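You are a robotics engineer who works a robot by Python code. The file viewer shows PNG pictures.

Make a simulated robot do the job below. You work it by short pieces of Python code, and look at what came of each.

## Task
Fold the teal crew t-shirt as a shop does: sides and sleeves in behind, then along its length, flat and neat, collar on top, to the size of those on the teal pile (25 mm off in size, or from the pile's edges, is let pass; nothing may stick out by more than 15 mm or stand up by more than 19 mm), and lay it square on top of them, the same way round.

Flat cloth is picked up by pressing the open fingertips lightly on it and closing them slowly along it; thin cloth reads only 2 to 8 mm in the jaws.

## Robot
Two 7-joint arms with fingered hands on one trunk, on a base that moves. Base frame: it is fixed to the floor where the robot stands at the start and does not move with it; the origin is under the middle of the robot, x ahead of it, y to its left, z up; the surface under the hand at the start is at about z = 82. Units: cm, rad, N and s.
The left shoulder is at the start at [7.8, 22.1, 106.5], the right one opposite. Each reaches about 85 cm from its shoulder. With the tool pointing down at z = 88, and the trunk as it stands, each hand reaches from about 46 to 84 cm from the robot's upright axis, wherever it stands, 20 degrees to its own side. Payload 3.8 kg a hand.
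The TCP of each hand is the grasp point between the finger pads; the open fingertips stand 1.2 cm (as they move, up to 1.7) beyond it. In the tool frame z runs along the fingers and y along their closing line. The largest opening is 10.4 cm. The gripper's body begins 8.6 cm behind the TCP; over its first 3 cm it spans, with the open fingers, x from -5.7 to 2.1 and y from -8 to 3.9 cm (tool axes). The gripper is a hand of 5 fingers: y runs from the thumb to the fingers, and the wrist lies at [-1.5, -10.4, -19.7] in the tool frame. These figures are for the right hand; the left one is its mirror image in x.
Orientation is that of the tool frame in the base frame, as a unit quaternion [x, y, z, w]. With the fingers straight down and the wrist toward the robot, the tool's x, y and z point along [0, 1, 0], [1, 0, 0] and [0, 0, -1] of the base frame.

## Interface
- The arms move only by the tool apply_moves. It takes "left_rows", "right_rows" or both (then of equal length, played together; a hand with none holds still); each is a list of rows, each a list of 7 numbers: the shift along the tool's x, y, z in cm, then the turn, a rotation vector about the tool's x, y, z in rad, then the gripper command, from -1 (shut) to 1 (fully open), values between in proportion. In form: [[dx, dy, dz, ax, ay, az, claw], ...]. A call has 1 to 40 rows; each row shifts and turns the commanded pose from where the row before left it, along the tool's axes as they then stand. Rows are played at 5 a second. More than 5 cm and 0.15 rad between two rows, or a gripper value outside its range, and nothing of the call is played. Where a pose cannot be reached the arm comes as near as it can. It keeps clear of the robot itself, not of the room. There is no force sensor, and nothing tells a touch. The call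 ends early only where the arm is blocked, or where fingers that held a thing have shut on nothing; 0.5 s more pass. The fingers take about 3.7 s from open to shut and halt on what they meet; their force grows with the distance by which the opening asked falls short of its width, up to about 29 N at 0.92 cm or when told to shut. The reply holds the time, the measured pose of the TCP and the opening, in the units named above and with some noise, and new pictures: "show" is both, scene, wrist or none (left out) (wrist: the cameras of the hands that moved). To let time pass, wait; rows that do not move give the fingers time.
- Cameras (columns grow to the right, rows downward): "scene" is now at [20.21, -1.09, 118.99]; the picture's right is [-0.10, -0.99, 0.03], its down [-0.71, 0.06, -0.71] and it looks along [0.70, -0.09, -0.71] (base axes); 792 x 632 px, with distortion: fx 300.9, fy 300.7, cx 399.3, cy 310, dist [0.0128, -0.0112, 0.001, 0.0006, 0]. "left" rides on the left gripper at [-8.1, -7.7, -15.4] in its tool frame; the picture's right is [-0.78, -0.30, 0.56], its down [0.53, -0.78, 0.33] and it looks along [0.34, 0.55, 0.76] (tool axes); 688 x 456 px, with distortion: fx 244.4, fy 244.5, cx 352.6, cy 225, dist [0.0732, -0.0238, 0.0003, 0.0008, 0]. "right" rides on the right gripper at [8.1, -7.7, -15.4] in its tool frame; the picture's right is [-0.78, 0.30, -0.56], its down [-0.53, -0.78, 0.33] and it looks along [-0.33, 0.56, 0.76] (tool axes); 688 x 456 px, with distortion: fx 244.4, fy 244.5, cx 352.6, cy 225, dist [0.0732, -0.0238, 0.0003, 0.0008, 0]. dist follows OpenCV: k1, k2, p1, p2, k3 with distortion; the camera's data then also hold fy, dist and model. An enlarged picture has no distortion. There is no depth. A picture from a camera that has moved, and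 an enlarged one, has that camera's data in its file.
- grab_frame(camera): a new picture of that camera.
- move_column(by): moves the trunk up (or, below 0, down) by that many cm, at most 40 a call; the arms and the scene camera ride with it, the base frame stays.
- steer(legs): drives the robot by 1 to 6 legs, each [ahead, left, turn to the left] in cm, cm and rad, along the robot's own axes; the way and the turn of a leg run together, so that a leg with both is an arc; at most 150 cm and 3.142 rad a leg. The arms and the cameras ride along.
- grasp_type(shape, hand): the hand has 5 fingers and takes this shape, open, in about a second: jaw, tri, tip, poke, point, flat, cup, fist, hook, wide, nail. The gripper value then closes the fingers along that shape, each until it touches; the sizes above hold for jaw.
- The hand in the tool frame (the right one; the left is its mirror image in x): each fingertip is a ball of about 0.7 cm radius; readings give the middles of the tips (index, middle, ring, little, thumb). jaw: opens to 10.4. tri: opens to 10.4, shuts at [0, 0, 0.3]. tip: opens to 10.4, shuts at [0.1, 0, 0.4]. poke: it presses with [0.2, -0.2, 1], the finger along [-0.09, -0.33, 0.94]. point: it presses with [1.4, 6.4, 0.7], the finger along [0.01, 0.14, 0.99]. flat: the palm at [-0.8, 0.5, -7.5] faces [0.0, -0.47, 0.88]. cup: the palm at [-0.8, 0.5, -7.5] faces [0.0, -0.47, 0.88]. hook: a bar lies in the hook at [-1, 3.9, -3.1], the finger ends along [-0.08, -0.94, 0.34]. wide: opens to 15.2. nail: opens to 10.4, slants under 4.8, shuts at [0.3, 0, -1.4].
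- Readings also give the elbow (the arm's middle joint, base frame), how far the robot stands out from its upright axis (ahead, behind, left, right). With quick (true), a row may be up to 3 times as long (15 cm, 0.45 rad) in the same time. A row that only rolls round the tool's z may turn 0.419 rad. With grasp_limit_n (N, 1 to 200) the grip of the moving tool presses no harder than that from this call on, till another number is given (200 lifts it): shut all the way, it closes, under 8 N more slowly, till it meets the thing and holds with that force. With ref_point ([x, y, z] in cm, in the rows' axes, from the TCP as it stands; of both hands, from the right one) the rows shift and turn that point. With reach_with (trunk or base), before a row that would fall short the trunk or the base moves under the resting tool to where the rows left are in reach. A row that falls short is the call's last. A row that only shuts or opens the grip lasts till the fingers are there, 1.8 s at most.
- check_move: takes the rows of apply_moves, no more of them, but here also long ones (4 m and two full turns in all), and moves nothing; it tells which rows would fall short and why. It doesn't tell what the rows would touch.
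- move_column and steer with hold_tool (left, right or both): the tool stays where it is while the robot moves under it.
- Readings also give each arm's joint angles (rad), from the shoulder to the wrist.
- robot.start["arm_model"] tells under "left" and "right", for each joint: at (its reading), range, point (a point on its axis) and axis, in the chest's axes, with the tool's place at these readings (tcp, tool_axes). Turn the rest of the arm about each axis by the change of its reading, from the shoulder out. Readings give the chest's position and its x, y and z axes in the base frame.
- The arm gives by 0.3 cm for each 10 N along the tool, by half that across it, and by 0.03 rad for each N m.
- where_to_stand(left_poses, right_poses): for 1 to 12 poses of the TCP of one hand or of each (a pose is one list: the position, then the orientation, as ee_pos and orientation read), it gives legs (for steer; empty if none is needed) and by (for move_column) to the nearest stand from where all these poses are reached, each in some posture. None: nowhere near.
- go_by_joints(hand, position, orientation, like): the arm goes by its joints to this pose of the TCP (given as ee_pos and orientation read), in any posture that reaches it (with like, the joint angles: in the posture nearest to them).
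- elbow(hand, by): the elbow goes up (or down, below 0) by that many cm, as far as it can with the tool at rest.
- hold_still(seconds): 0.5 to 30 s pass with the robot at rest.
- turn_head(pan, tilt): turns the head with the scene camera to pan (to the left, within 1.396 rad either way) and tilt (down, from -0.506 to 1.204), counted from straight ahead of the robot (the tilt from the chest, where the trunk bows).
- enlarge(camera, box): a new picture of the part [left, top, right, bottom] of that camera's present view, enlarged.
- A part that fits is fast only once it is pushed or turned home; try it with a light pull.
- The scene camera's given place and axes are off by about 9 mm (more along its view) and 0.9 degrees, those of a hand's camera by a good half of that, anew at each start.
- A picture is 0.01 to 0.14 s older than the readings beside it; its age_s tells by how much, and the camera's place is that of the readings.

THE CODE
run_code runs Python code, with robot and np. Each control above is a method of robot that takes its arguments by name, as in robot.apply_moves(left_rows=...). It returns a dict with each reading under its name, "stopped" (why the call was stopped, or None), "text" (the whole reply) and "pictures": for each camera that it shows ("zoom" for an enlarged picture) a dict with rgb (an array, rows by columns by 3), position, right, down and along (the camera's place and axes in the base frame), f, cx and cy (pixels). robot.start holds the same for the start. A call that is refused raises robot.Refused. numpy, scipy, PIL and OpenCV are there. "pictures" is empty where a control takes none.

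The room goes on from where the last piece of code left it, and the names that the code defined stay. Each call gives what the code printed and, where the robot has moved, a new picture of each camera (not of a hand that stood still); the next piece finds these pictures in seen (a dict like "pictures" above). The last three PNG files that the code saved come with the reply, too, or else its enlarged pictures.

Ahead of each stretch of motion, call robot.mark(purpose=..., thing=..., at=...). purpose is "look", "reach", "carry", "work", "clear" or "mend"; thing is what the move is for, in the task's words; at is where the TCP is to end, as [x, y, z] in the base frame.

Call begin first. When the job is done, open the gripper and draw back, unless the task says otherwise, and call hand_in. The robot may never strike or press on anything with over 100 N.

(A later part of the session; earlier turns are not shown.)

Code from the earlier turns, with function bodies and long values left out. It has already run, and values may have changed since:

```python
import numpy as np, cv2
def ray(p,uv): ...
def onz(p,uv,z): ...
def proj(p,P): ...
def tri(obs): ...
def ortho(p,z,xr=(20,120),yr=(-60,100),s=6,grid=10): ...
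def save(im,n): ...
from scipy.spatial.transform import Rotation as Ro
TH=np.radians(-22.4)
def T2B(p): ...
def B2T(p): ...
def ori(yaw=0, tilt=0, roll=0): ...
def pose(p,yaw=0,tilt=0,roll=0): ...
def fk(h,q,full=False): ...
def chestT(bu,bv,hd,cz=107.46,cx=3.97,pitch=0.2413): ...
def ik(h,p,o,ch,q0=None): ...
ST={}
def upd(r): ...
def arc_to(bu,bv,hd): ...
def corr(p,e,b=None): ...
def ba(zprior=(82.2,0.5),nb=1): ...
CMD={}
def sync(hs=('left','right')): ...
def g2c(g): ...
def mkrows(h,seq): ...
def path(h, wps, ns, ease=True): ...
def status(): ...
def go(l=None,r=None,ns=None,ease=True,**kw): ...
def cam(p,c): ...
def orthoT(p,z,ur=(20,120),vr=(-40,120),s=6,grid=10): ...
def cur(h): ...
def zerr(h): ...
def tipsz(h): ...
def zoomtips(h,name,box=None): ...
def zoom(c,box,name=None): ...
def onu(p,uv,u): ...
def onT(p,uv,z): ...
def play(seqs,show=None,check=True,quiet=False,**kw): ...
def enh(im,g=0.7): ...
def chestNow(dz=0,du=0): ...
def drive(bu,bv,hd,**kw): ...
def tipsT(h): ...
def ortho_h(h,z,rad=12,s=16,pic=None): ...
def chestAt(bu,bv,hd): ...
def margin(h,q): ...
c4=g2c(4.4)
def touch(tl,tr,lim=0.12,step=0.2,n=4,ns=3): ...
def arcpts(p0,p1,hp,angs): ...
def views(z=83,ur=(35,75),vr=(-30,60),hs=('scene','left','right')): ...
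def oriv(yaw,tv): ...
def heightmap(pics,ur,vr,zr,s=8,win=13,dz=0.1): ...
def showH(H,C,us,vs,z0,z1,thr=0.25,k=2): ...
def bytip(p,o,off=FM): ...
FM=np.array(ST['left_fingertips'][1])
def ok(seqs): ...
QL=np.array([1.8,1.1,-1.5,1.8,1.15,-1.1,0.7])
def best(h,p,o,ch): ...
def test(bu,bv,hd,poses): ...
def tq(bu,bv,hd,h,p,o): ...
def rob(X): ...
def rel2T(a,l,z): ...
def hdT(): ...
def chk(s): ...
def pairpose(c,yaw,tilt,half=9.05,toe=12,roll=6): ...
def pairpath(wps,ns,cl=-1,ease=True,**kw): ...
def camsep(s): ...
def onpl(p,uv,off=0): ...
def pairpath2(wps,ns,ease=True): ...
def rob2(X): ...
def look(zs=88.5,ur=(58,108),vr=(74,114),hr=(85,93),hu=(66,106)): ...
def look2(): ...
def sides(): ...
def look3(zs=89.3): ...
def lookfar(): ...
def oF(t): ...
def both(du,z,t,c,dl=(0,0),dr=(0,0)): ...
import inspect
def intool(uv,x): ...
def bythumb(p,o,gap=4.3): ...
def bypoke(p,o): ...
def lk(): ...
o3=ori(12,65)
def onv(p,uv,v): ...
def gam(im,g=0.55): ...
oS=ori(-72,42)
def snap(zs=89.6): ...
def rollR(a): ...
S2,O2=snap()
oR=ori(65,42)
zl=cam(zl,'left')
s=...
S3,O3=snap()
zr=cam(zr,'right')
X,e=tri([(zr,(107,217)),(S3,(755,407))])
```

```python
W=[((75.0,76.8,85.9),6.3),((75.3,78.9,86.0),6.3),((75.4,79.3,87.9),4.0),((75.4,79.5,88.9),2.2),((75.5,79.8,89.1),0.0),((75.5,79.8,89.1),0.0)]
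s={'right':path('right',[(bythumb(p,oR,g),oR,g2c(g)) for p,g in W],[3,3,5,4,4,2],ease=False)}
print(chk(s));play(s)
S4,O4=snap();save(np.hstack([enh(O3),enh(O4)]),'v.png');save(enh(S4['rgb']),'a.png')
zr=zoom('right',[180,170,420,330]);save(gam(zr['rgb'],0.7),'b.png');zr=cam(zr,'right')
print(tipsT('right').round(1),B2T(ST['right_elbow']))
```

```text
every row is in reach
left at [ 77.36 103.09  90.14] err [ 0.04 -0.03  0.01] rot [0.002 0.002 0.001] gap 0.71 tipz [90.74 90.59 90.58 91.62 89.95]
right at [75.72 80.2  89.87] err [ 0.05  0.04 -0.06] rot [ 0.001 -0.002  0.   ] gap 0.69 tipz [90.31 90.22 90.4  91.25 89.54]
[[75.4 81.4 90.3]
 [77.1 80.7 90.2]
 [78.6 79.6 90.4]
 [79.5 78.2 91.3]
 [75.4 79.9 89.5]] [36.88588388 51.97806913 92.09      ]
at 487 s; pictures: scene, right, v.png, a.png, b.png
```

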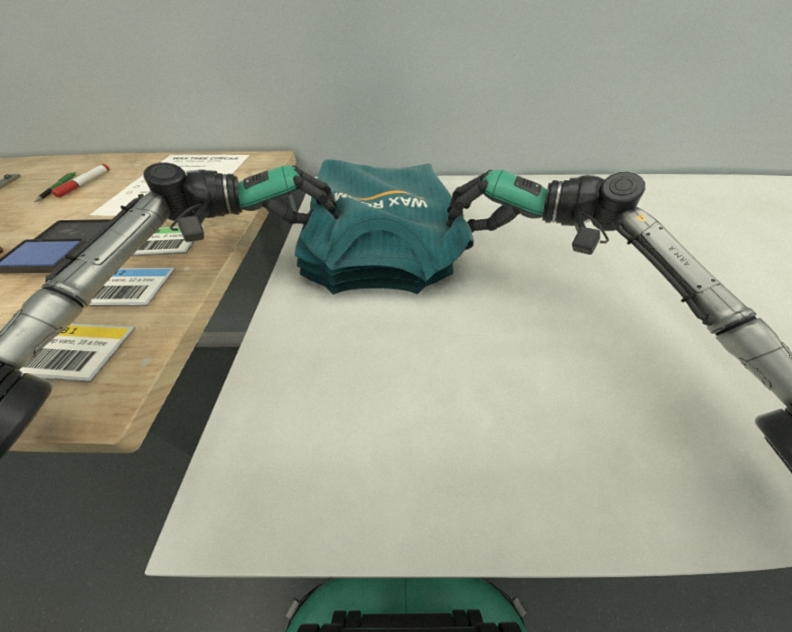

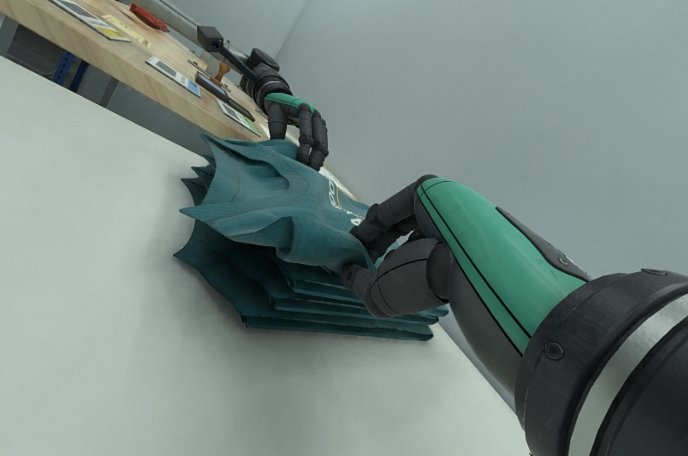

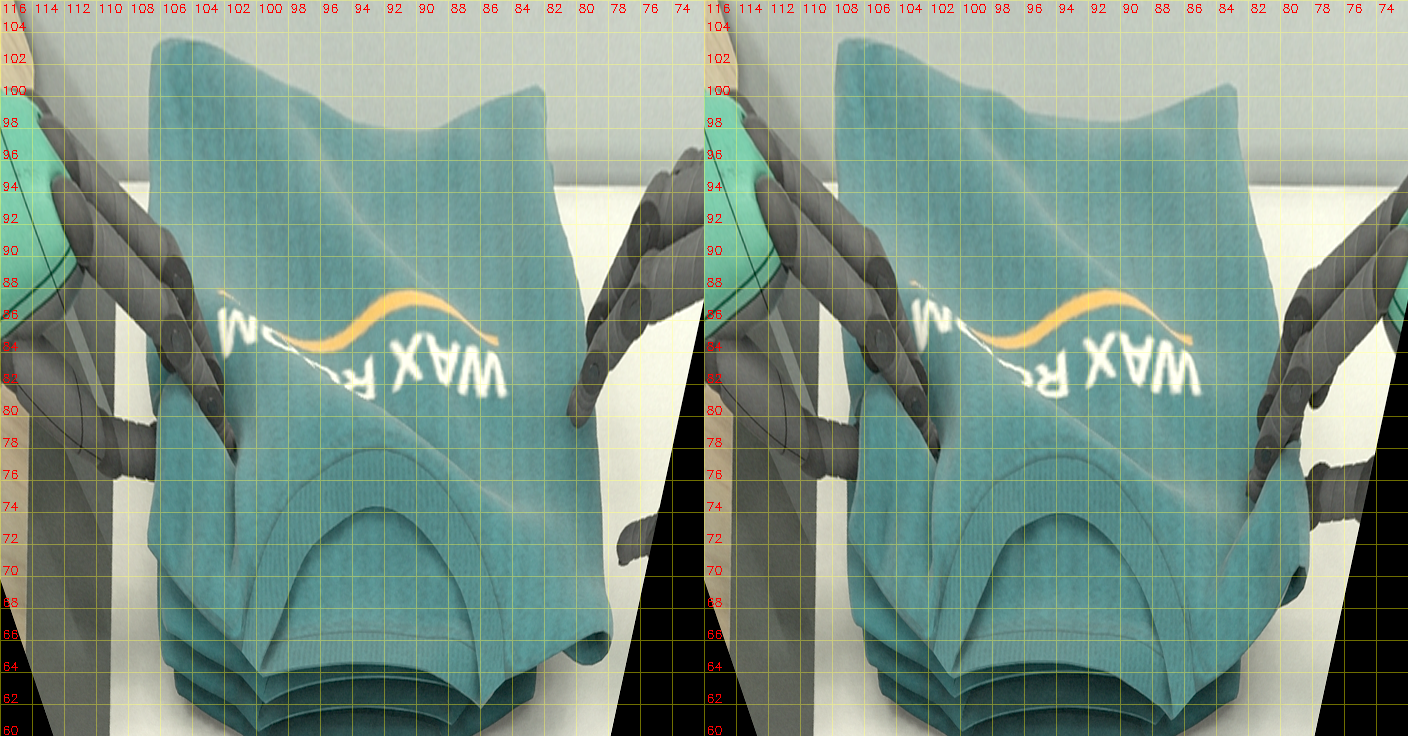

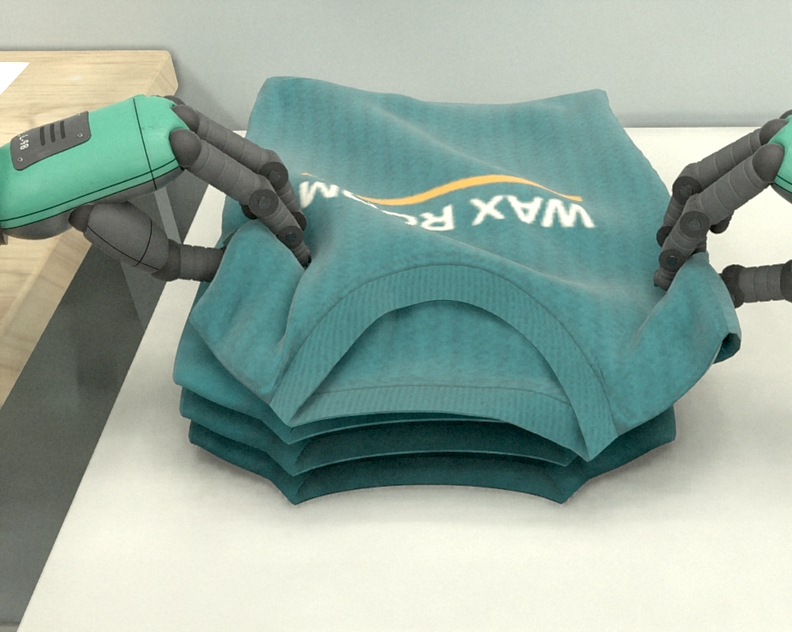

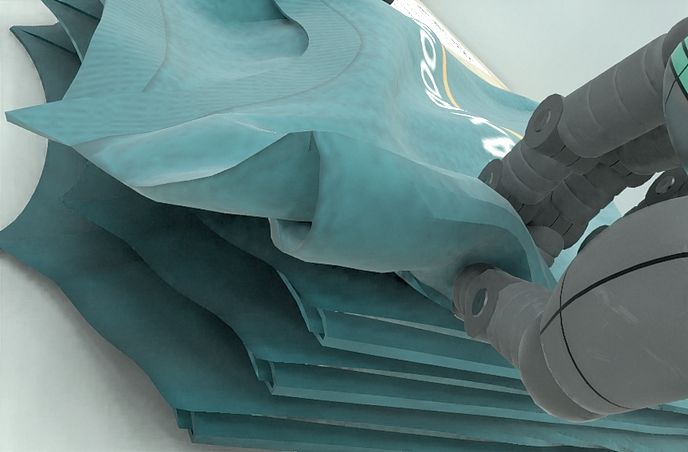

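```python
pR=B2T(CMD['right']['p']);pL=B2T(CMD['left']['p'])
robot.mark(purpose='carry',thing='teal crew t-shirt: centre it on the pile',at=T2B(pR+[1.4,3.2,0.4]).tolist())
s={'left':path('left',[(pL+[-0.1,1.9,0.2],oS,-1),(pL+[-0.2,3.5,0.1],oS,-1)],[6,6]),'right':path('right',[(pR+[0.7,1.5,0.55],oR,-1),(pR+[1.4,3.2,0.45],oR,-1)],[6,6])}
print(chk(s));play(s)
S5,O5=snap();save(np.hstack([enh(O4),enh(O5)]),'v.png');save(enh(S5['rgb']),'a.png')
zr=zoom('right',[160,130,420,330]);zl=zoom('left',[290,150,550,350]);save(np.hstack([gam(zl['rgb'],0.7),gam(zr['rgb'],0.7)]),'b.png')
```

```text
every row is in reach
left at [ 77.19 106.53  90.25] err [ 0.07 -0.09  0.02] rot [0.002 0.002 0.001] gap 0.71 tipz [90.86 90.7  90.69 91.73 90.06]
right at [77.11 83.32 90.35] err [ 0.04 -0.04 -0.03] rot [-0.    -0.     0.001] gap 0.28 tipz [90.69 90.67 90.42 91.55 89.96]
at 491 s; pictures: scene, right, left, v.png, a.png, b.png
```

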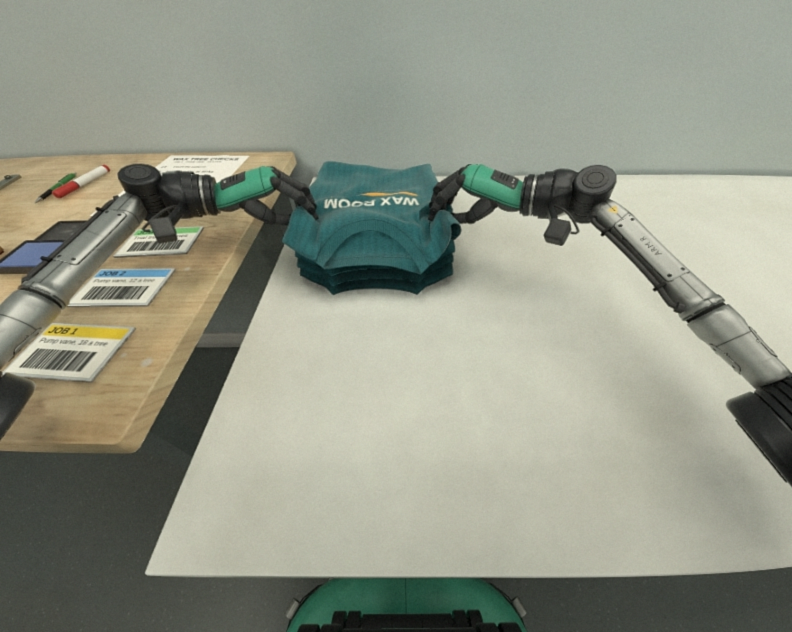

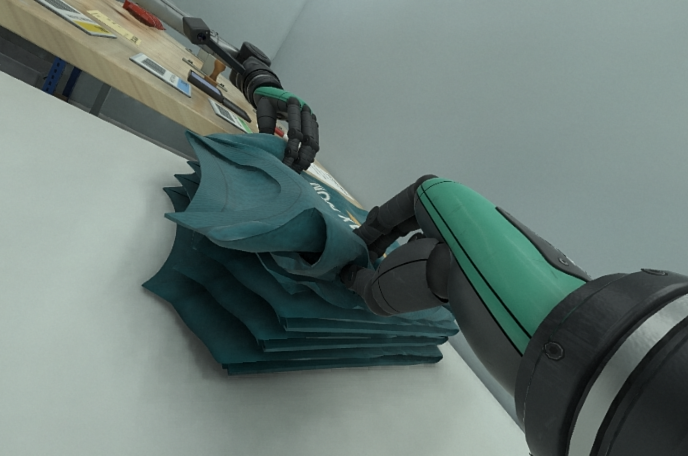

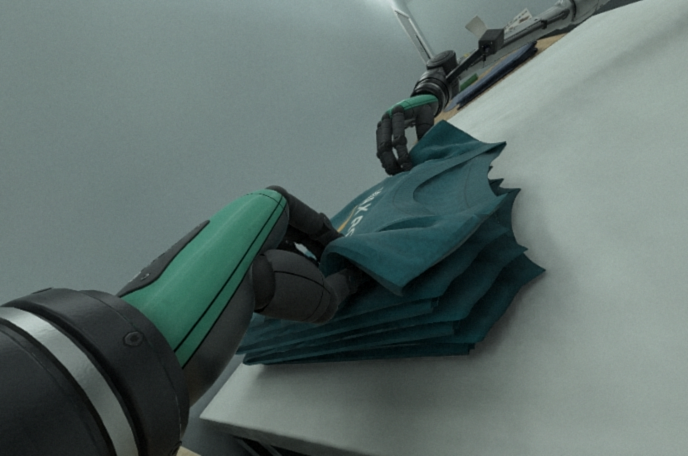

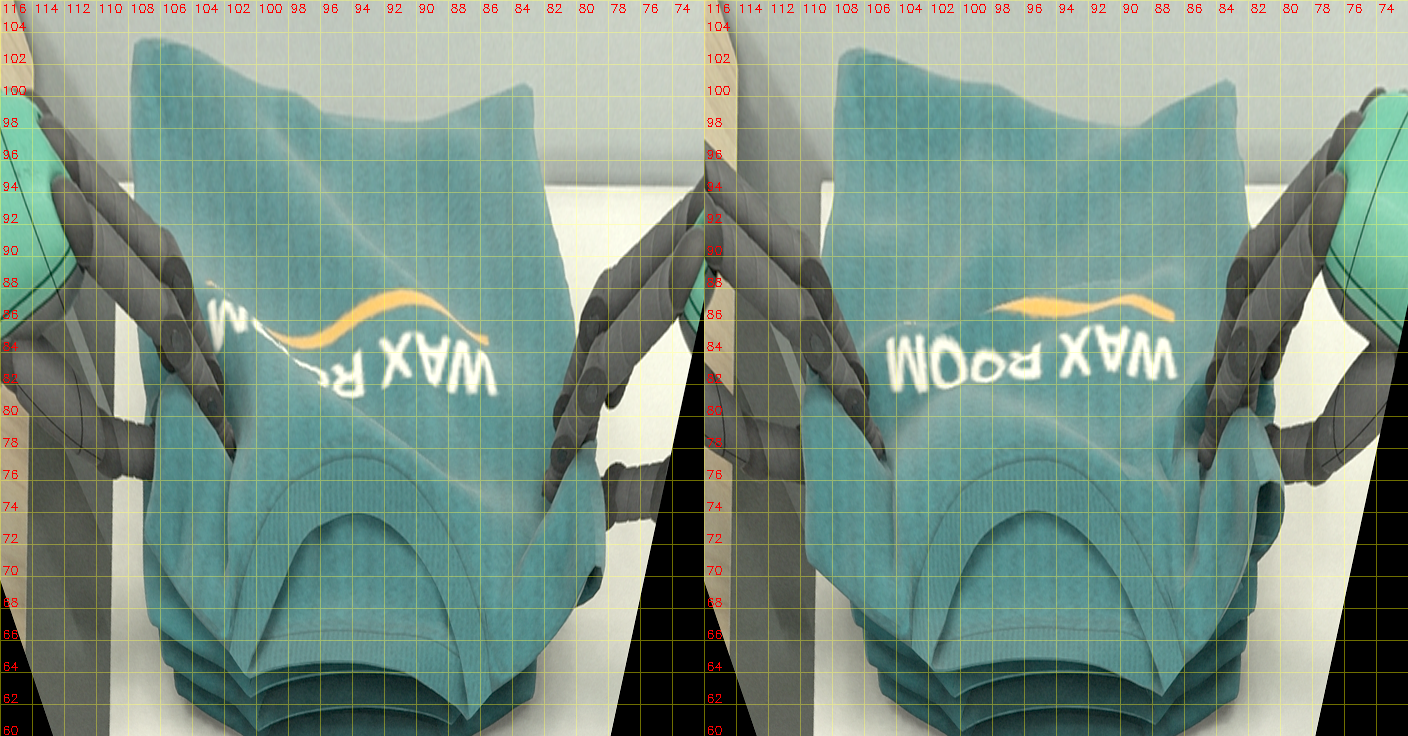

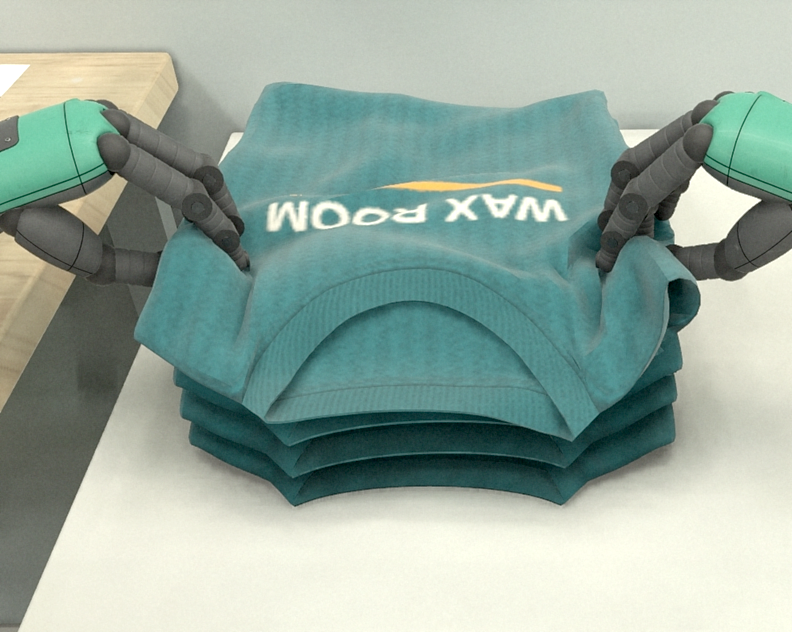

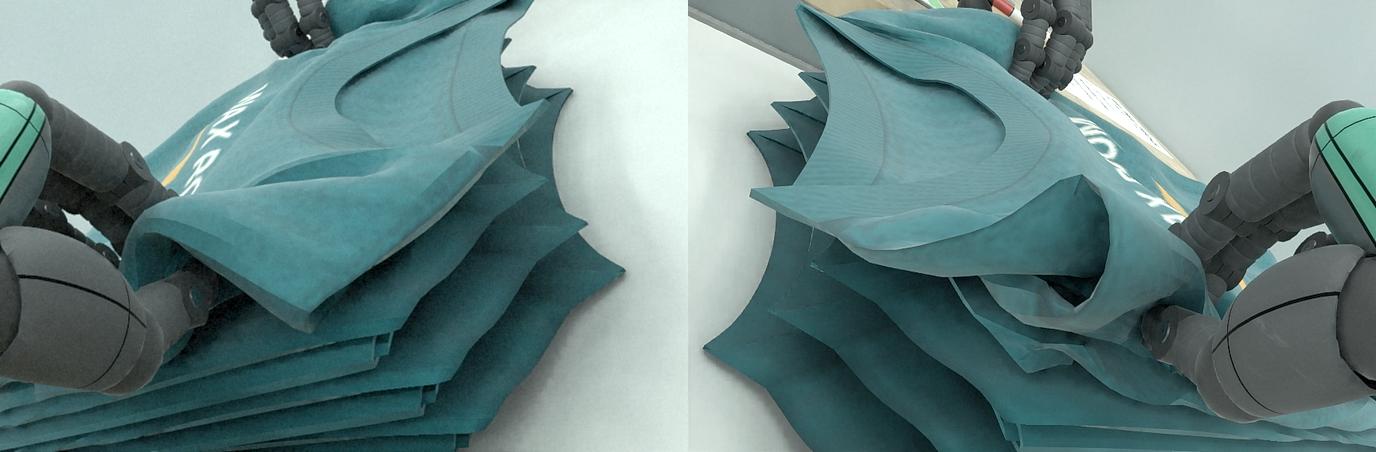

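```python
def bymid(h,p,o,g): return np.array(p,float)-B2T(o.apply([1.1 if h=='left' else -1.1,g/2+0.75,0.38]))
mL=tipsT('left')[1];mR=tipsT('right')[1];print(mL,mR,bymid('left',mL,oS,0.0),B2T(CMD['left']['p']),bymid('right',mR,oR,0.0),B2T(CMD['right']['p']))
robot.mark(purpose='clear',thing='teal crew t-shirt',at=T2B([77,107,95]).tolist())
fL=np.array([mL[0],mL[1]-0.3,89.6]);fR=np.array([mR[0],mR[1]+0.35,89.6])
s={'left':path('left',[(bymid('left',fL,ori(-76,16),0.0),ori(-76,16),-1)],[7]),'right':path('right',[(bymid('right',fR,ori(74,14),0.0),ori(74,14),-1)],[7])}
print(chk(s));play(s)
```

```text
[ 78.68170598 105.92125535  90.70154314] [78.36403308 83.76882714 90.66901967] [ 77.38473688 106.35324099  90.48209022] [ 77.12282727 106.62197654  90.2288617 ] [77.0240856  83.49812223 90.44956675] [77.0679812  83.36023685 90.3788617 ]
every row is in reach
left at [ 77.38 106.08  89.88] err [-0.03 -0.07  0.12] rot [0.001 0.002 0.001] gap 0.69 tipz [89.83 89.77 90.04 91.28 89.82]
right at [77.11 83.59 89.88] err [ 0.03 -0.04  0.09] rot [-0.002  0.003 -0.005] gap 0.23 tipz [89.61 89.67 89.82 91.11 89.66]
at 493 s; pictures: scene, right, left
```

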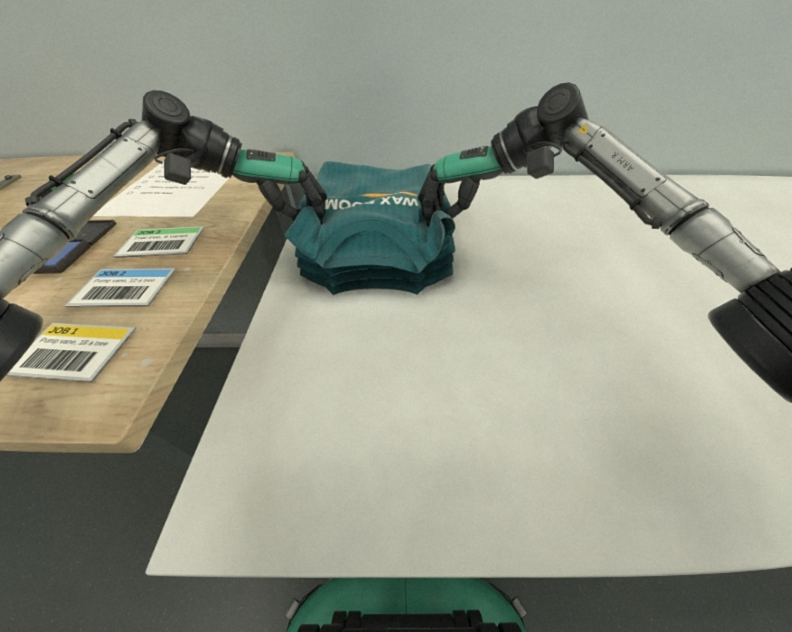

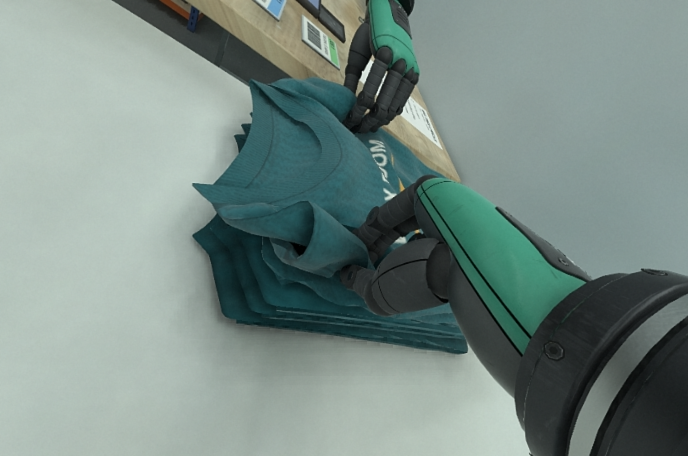

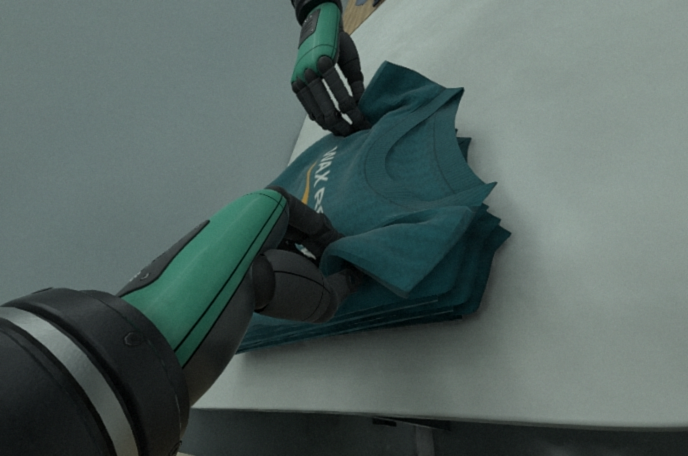

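```python
def rel(h,f,yaw):
    return [(bymid(h,f,ori(yaw,7),1.6),ori(yaw,7),g2c(1.6)),(bymid(h,f,ori(yaw,4),3.2),ori(yaw,4),g2c(3.2)),(bymid(h,f,ori(yaw,5),5.4),ori(yaw,5),g2c(5.4))]
s={'left':path('left',rel('left',fL+[0,0,0.03],-76),[4,4,5],ease=False),'right':path('right',rel('right',fR,74),[4,4,5],ease=False)}
print(chk(s));play(s)
S6,O6=snap();save(np.hstack([enh(O5),enh(O6)]),'v.png');save(enh(S6['rgb']),'a.png')
zr=zoom('right',[160,130,420,370]);zl=zoom('left',[290,130,550,370]);save(np.hstack([gam(zl['rgb'],0.7),gam(zr['rgb'],0.7)]),'b.png')
print(tipsT('left').round(1),tipsT('right').round(1))
```

```text
every row is in reach
left at [ 76.81 108.6   89.76] err [ 0.03 -0.12  0.05] rot [0.004 0.005 0.002] gap 5.47 tipz [89.56 89.64 90.06 91.25 89.15]
right at [76.32 81.09 89.71] err [-0.03  0.    0.03] rot [0.004 0.003 0.001] gap 5.57 tipz [89.62 89.7  90.01 91.16 89.15]
[[ 77.1 105.2  89.6]
 [ 78.7 105.4  89.6]
 [ 80.3 105.9  90.1]
 [ 81.8 106.3  91.2]
 [ 75.9 111.9  89.1]] [[76.8 84.6 89.6]
 [78.4 84.4 89.7]
 [79.9 83.5 90. ]
 [81.4 83.3 91.2]
 [75.5 77.7 89.1]]
at 496 s; pictures: scene, right, left, v.png, a.png, b.png
```

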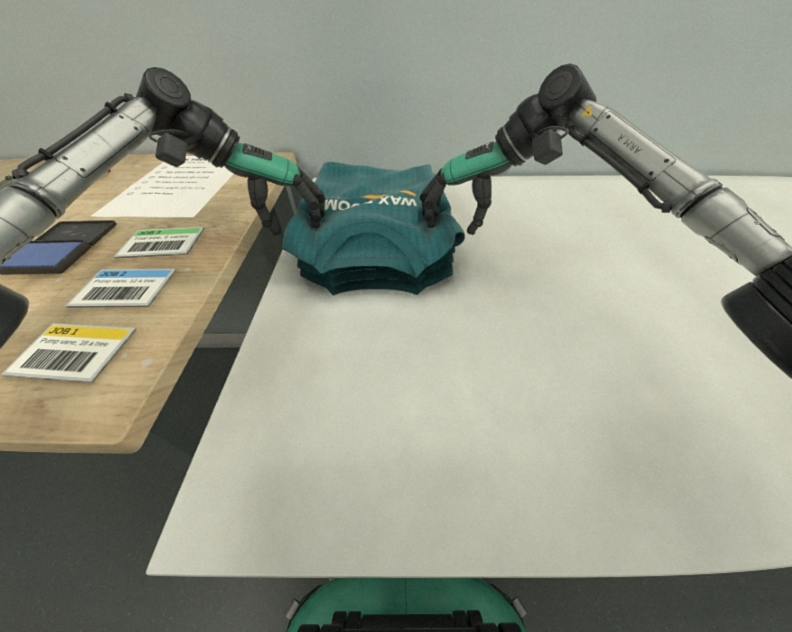

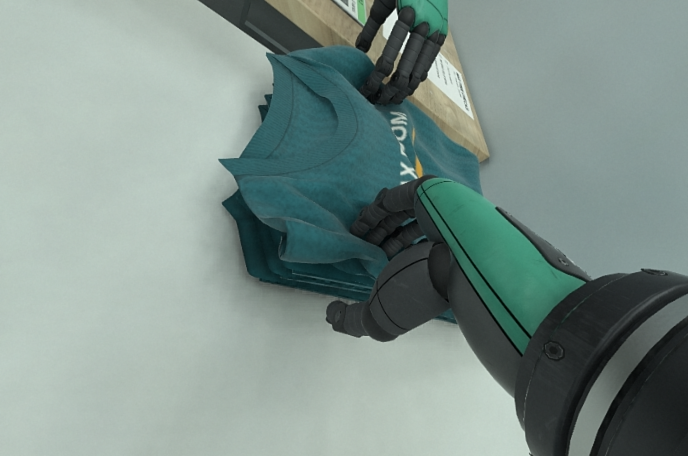

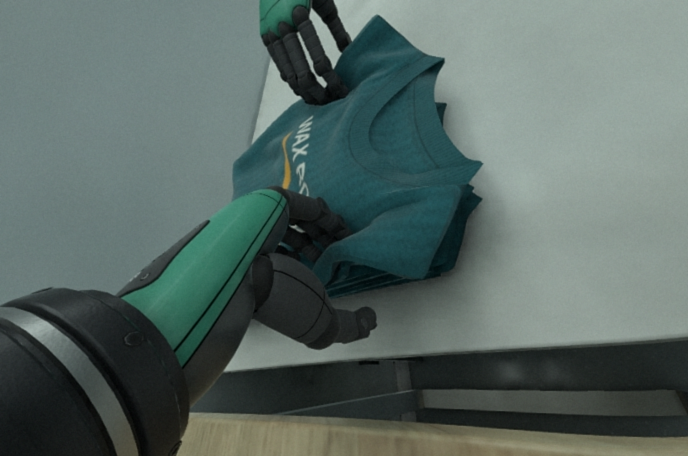

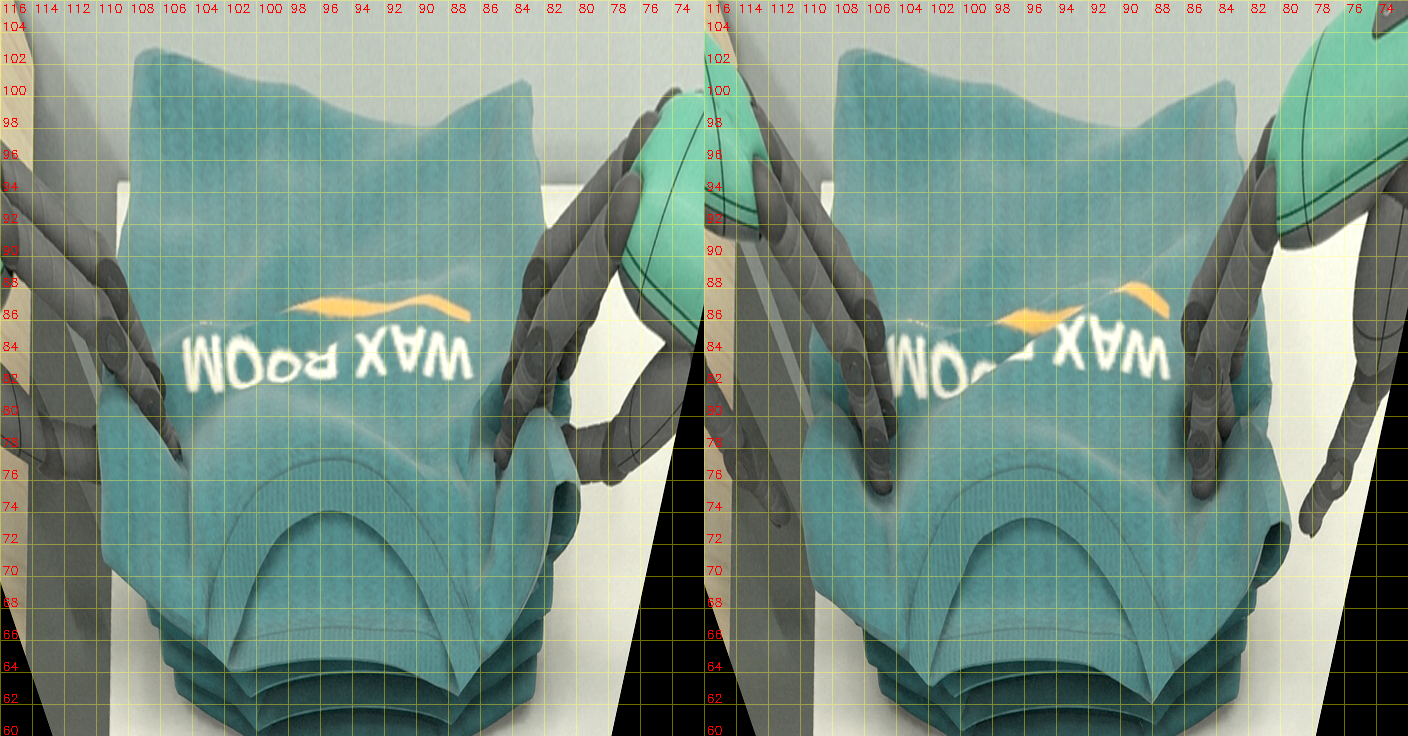

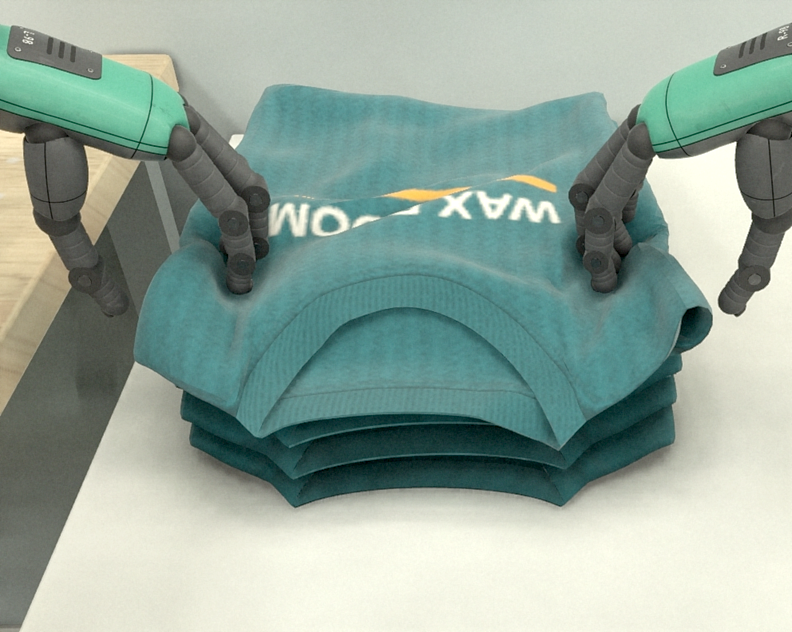

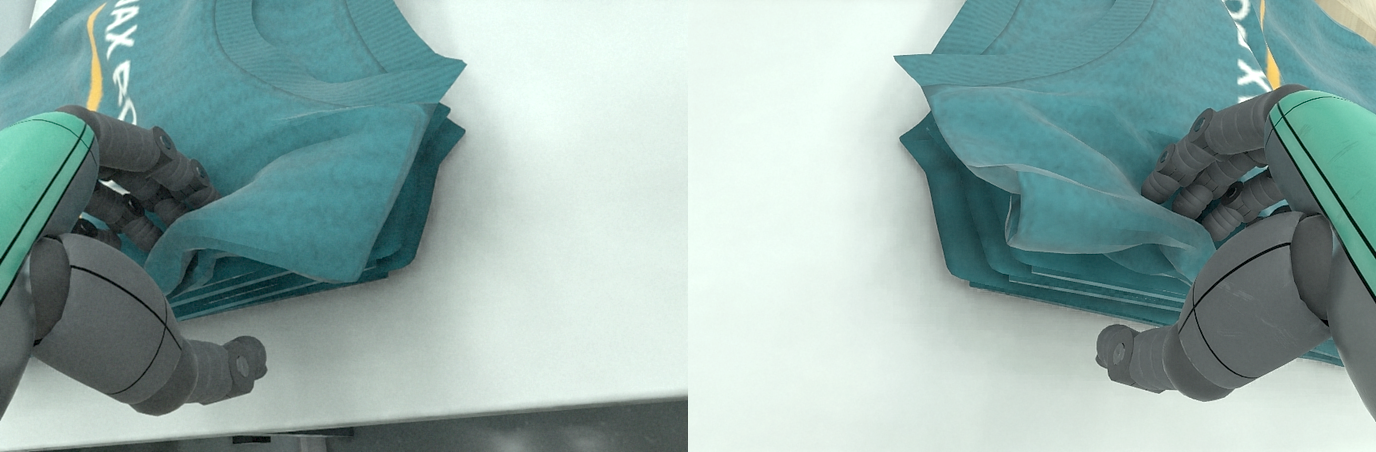

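```python
pR=B2T(CMD['right']['p']);pL=B2T(CMD['left']['p'])
s={'left':path('left',[(pL+[0,0,3.5],ori(-74,5),g2c(5.4)),((76,103.5,102),ori(-22,-2),c4)],[4,9]),'right':path('right',[(pR+[0,0,4],ori(72,5),g2c(5.4)),((76,82,102),ori(24,-2),c4)],[4,9])}
print(chk(s),camsep(s).min());play(s)
R=look3()
```

```text
every row is in reach 12.2
left at [ 76.07 103.37 102.07] err [ 0.07 -0.13  0.07] rot [-0.     0.     0.005] gap 4.42 tipz [101.59 101.55 101.96 103.12 101.88]
right at [ 76.1   81.82 101.74] err [ 0.1  -0.18 -0.26] rot [ 0.001 -0.002  0.031] gap 4.39 tipz [101.17 101.25 101.63 102.78 101.57]
[array([ 65.9,  98.1, 117.9]), array([ 65.6,  86. , 117.6])]
at 500 s; pictures: scene, right, left, v.png, h.png, a.png
```

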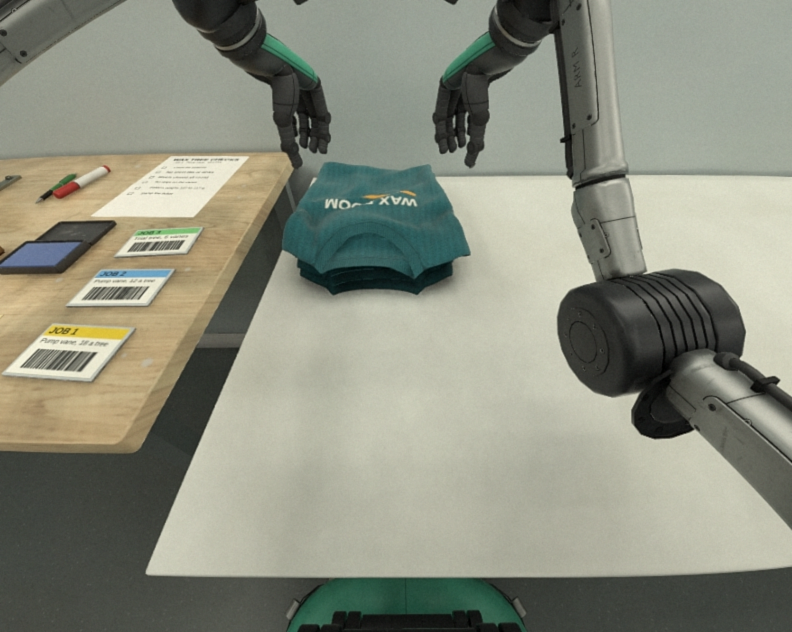

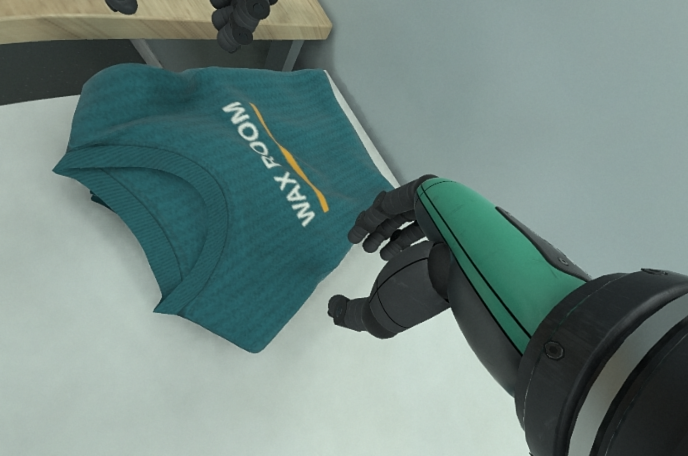

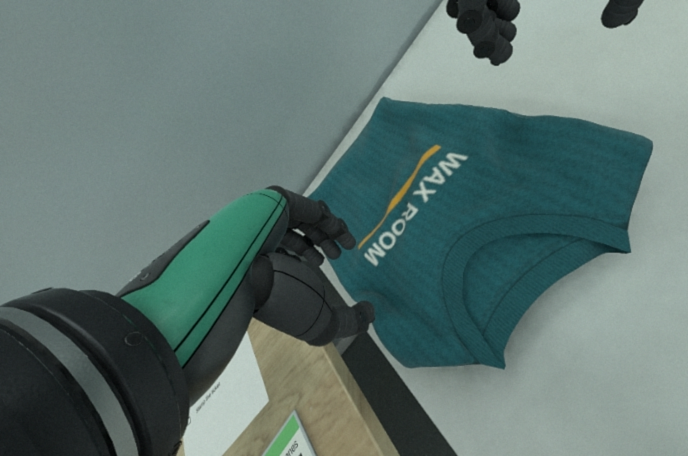

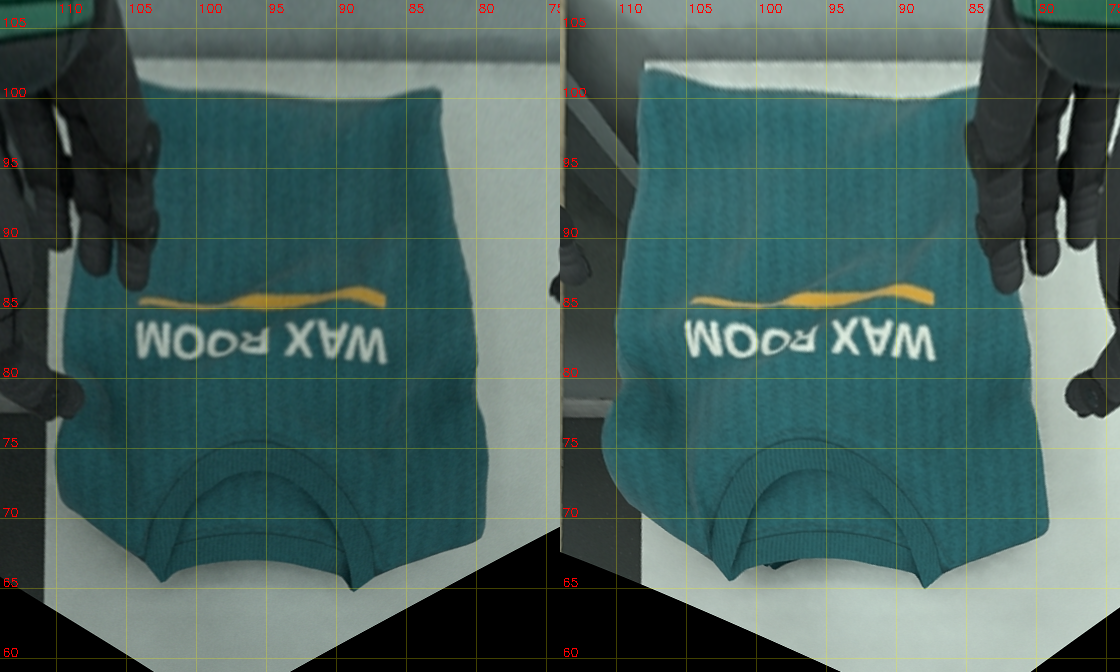

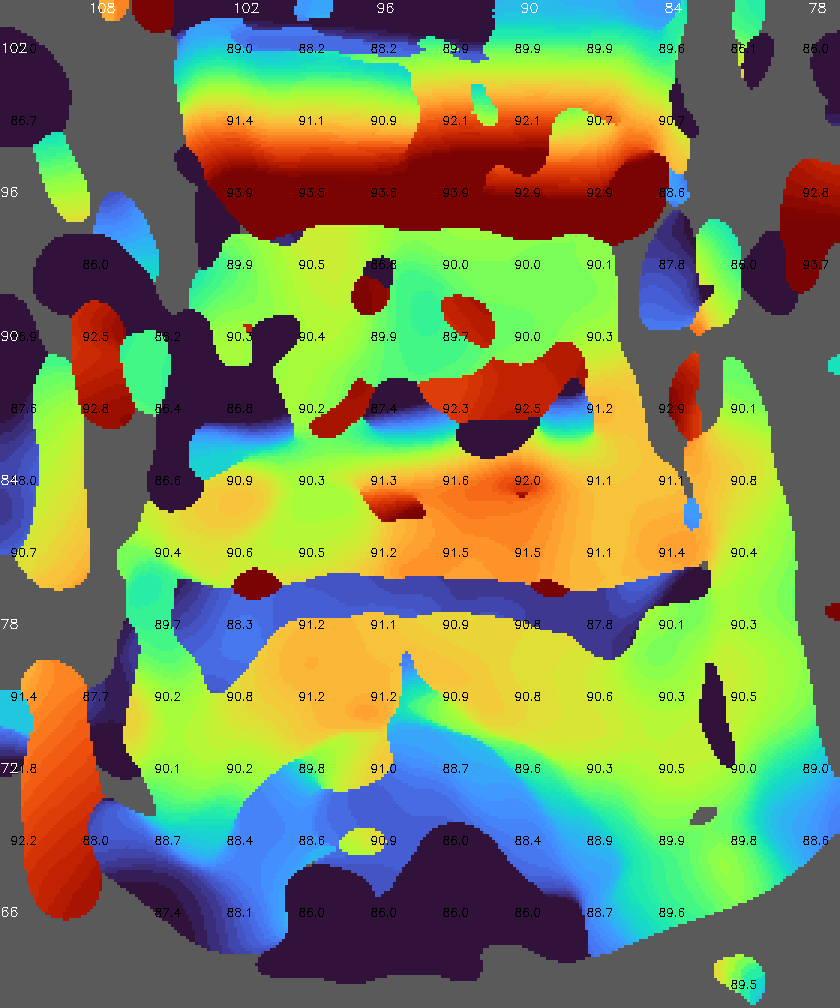

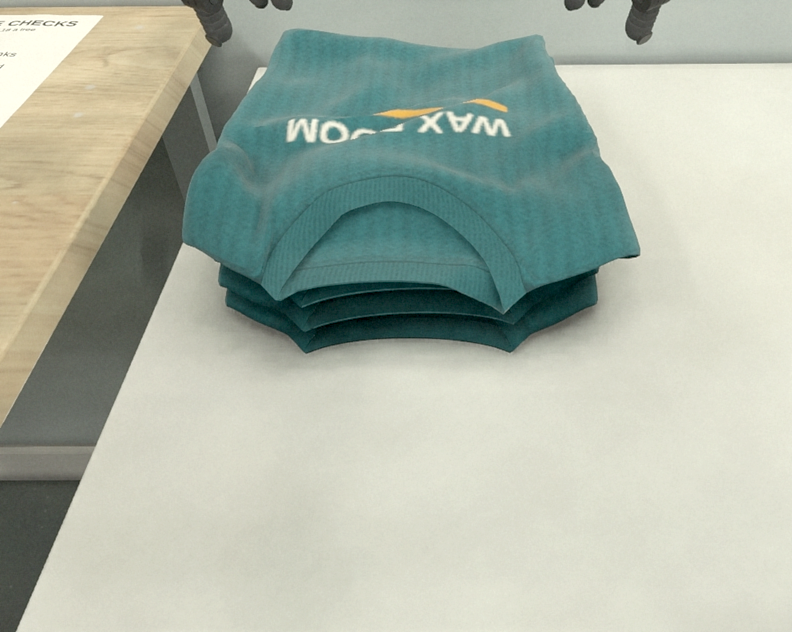

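```python
P=R[0];zl,zr=cam(R[3],'left'),cam(R[4],'right')
for n,a,b in [('neckL',(503,369),(53,169)),('neckR',(630,251),(153,312)),('cornerR',(652,142),(256,352))]:
    X,e=tri([(P['left'],a),(P['right'],b)]);print(n,B2T(X).round(2),e)
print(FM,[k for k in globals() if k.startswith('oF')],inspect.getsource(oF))
save(np.hstack([enh(zl['rgb']),enh(zr['rgb'])]),'b.png')
```

```text
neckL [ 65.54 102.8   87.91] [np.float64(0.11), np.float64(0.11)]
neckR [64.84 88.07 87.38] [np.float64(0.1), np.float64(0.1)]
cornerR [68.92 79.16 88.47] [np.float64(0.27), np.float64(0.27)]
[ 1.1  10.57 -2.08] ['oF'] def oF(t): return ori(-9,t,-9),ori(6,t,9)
at 500 s; pictures: b.png
```

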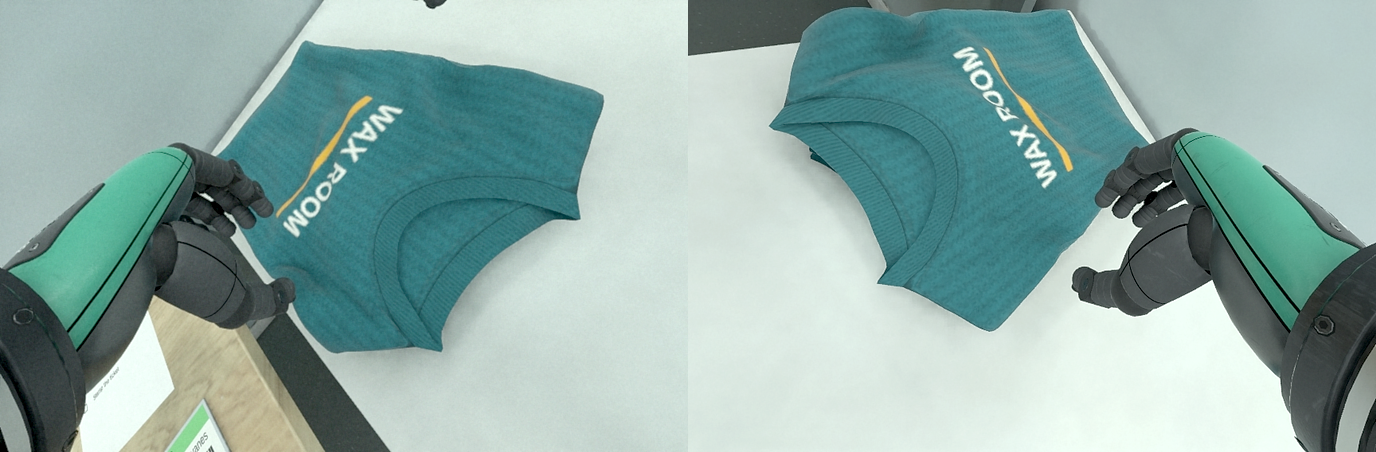

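```python
oN=ori(-15,2)
print(ST['right_joint angles'],B2T(ST['right_elbow']),ST['left_joint angles'],B2T(ST['left_elbow']))
robot.mark(purpose='mend',thing='teal t-shirt: lift the collar to reach the sleeves',at=T2B([69.6,95.2,89]).tolist())
FR=np.array([-1.1,10.57,-2.08])
oP=ori(22,24)
pP=bytip((62.5,89,92.5),oP,FR);print(pP)
s={'left':path('left',[((71,97,95),oN,g2c(3.0)),((69.6,95.2,90.3),oN,g2c(3.0))],[7,6]),
   'right':path('right',[((65,79,99),ori(23,10),1.0),(pP+[0,-1,5],oP,1.0)],[7,6])}
print(chk(s),camsep(s).min())
```

```text
[1.442, -0.082, -0.147, 1.241, -2.862, 1.827, 3.009] [45.02740419 70.80081194 98.79      ] [1.984, 0.604, -1.37, 1.29, 1.433, -1.314, 0.325] [ 42.11225489 126.39471543 111.5       ]
[53.91929161 86.71955699 86.30061913]
right hand would fall short: row 9, 10, 11, 12 (row 9: joint 5, 7 at its end (1 is at the shoulder); short by 2.6 cm and 0.052 rad; the last pose is in reach with the trunk moved by 5.0 cm; with reach_with the robot looks for a place from which the rows are in reach) 11.7
at 500 s; pictures: scene
```

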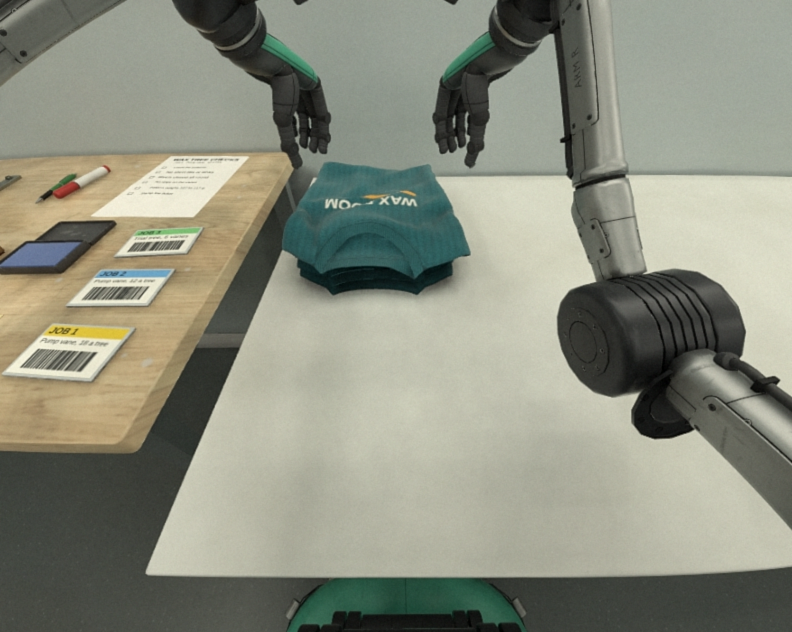

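```python
x,y,h=ST['robot x, y, heading'];bu,bv=B2T([x,y]);ch=chestAt(bu,bv,np.degrees(h-TH))
def armpts(hh,q): 
    P,A,pts=fk(hh,q,True);return [B2T(ch[0]+ch[1]@p) for p in (pts[3],pts[5],P)]
pW=np.array([58,82,99.]);oW=ori(22,14)
for q0 in (QL,[1.6,0.8,-1.5,1.9,0.3,-1.1,1.2],[1.9,0.8,-1.5,1.7,1.2,-1.4,0.6]):
    q,e=ik('right',pW,oW,ch,q0);print(q.round(2),round(e,2),[p.round(0).tolist() for p in armpts('right',q)])
    qq=q
    for tip,o in [((63,90,92.5),ori(15,22)),((72,95,91),ori(15,16)),((80,98,89.7),ori(15,13)),((80,102,89.7),ori(15,13))]:
        qq,e=ik('right',bytip(tip,o,FR),o,ch,qq);print('   ',qq.round(2),round(e,2),margin('right',qq).min().round(2),armpts('right',qq)[0].round(0))
    qn=np.array(ST['right_joint angles'])
    print([armpts('right',qn+(q-qn)*t)[2].round(0).tolist() for t in np.linspace(0,1,7)])
```

```text
[ 1.93  1.03 -1.37  2.33  1.09 -1.22  1.01] 0.0 [[34.0, 44.0, 109.0], [45.0, 75.0, 116.0], [58.0, 82.0, 99.0]]
    [ 1.6   0.76 -1.61  2.46  0.31 -1.46  1.5 ] 0.05 0.05 [ 39.  50. 102.]
    [ 1.64  0.54 -1.54  2.05  0.52 -1.33  1.36] 0.0 0.46 [ 43.  56. 102.]
    [ 1.65  0.36 -1.52  1.66  0.63 -1.18  1.2 ] 0.0 0.76 [ 45.  60. 102.]
    [ 1.66  0.23 -1.52  1.56  0.62 -1.2   1.22] 0.0 0.63 [ 46.  64. 102.]
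[[76.0, 82.0, 102.0], [75.0, 91.0, 117.0], [65.0, 98.0, 129.0], [56.0, 99.0, 135.0], [58.0, 97.0, 135.0], [64.0, 92.0, 120.0], [58.0, 82.0, 99.0]]
[ 1.8   1.01 -1.24  2.33  1.07 -1.28  0.98] 0.0 [[35.0, 45.0, 107.0], [45.0, 75.0, 116.0], [58.0, 82.0, 99.0]]
    [ 1.48  0.76 -1.51  2.46  0.28 -1.49  1.43] 0.05 0.05 [39. 50. 99.]
    [ 1.54  0.53 -1.45  2.05  0.48 -1.36  1.29] 0.0 0.46 [ 43.  56. 100.]
    [ 1.57  0.35 -1.43  1.66  0.58 -1.22  1.14] 0.0 0.75 [ 45.  61. 100.]
    [ 1.58  0.22 -1.44  1.56  0.56 -1.23  1.16] 0.0 0.62 [ 45.  64. 100.]
[[76.0, 82.0, 102.0], [76.0, 91.0, 116.0], [66.0, 97.0, 129.0], [57.0, 97.0, 136.0], [60.0, 95.0, 135.0], [65.0, 91.0, 121.0], [58.0, 82.0, 99.0]]
[ 1.9   1.02 -1.34  2.33  1.09 -1.24  1.  ] 0.0 [[34.0, 45.0, 109.0], [45.0, 75.0, 116.0], [58.0, 82.0, 99.0]]
    [ 1.57  0.76 -1.58  2.46  0.3  -1.47  1.48] 0.05 0.05 [ 39.  50. 101.]
    [ 1.61  0.54 -1.51  2.05  0.51 -1.34  1.34] 0.0 0.46 [ 43.  56. 101.]
    [ 1.63  0.36 -1.49  1.66  0.62 -1.19  1.18] 0.0 0.76 [ 45.  61. 102.]
    [ 1.64  0.23 -1.5   1.56  0.6  -1.21  1.2 ] 0.0 0.63 [ 46.  64. 102.]
[[76.0, 82.0, 102.0], [75.0, 91.0, 117.0], [65.0, 98.0, 129.0], [56.0, 99.0, 136.0], [59.0, 96.0, 135.0], [65.0, 92.0, 120.0], [58.0, 82.0, 99.0]]
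at 500 s; pictures: none, as the robot has not moved
```

```python
pW=np.array([60,74,100.]);oW=ori(25,14)
q,e=ik('right',pW,oW,ch,QL);print(q.round(2),e)
print([armpts('right',qn+(q-qn)*t)[2].round(0).tolist() for t in np.linspace(0,1,7)])
robot.mark(purpose='mend',thing='right wrist at its limit: unwind on the way to the sleeves',at=T2B(pW).tolist())
try:
    r=upd(robot.go_by_joints(hand='right',position=T2B(pW).tolist(),orientation=oW.as_quat().tolist(),like=q.tolist()))
    print(r['stopped'],r['t'],ST['right_joint angles']);sync(['right']);status()
except robot.Refused as ex: print('refused',ex)
```

```text
[ 1.92  1.28 -1.35  2.26  1.3  -1.06  0.66] 7.177528885512082e-05
[[76.0, 82.0, 102.0], [76.0, 89.0, 116.0], [67.0, 95.0, 127.0], [60.0, 94.0, 134.0], [63.0, 90.0, 134.0], [68.0, 82.0, 120.0], [60.0, 74.0, 100.0]]
None 505.1 [1.812, 1.271, -1.23, 2.258, 1.292, -1.084, 0.641]
left at [ 76.1  103.39 102.05] err [ 0.1  -0.11  0.05] rot [-0.     0.     0.003] gap 4.42 tipz [101.57 101.53 101.94 103.1  101.86]
right at [60.06 73.93 99.96] err [0. 0. 0.] rot [0. 0. 0.] gap 4.37 tipz [100.22 100.31 100.67 101.82  98.98]
at 505 s; pictures: scene, right
```

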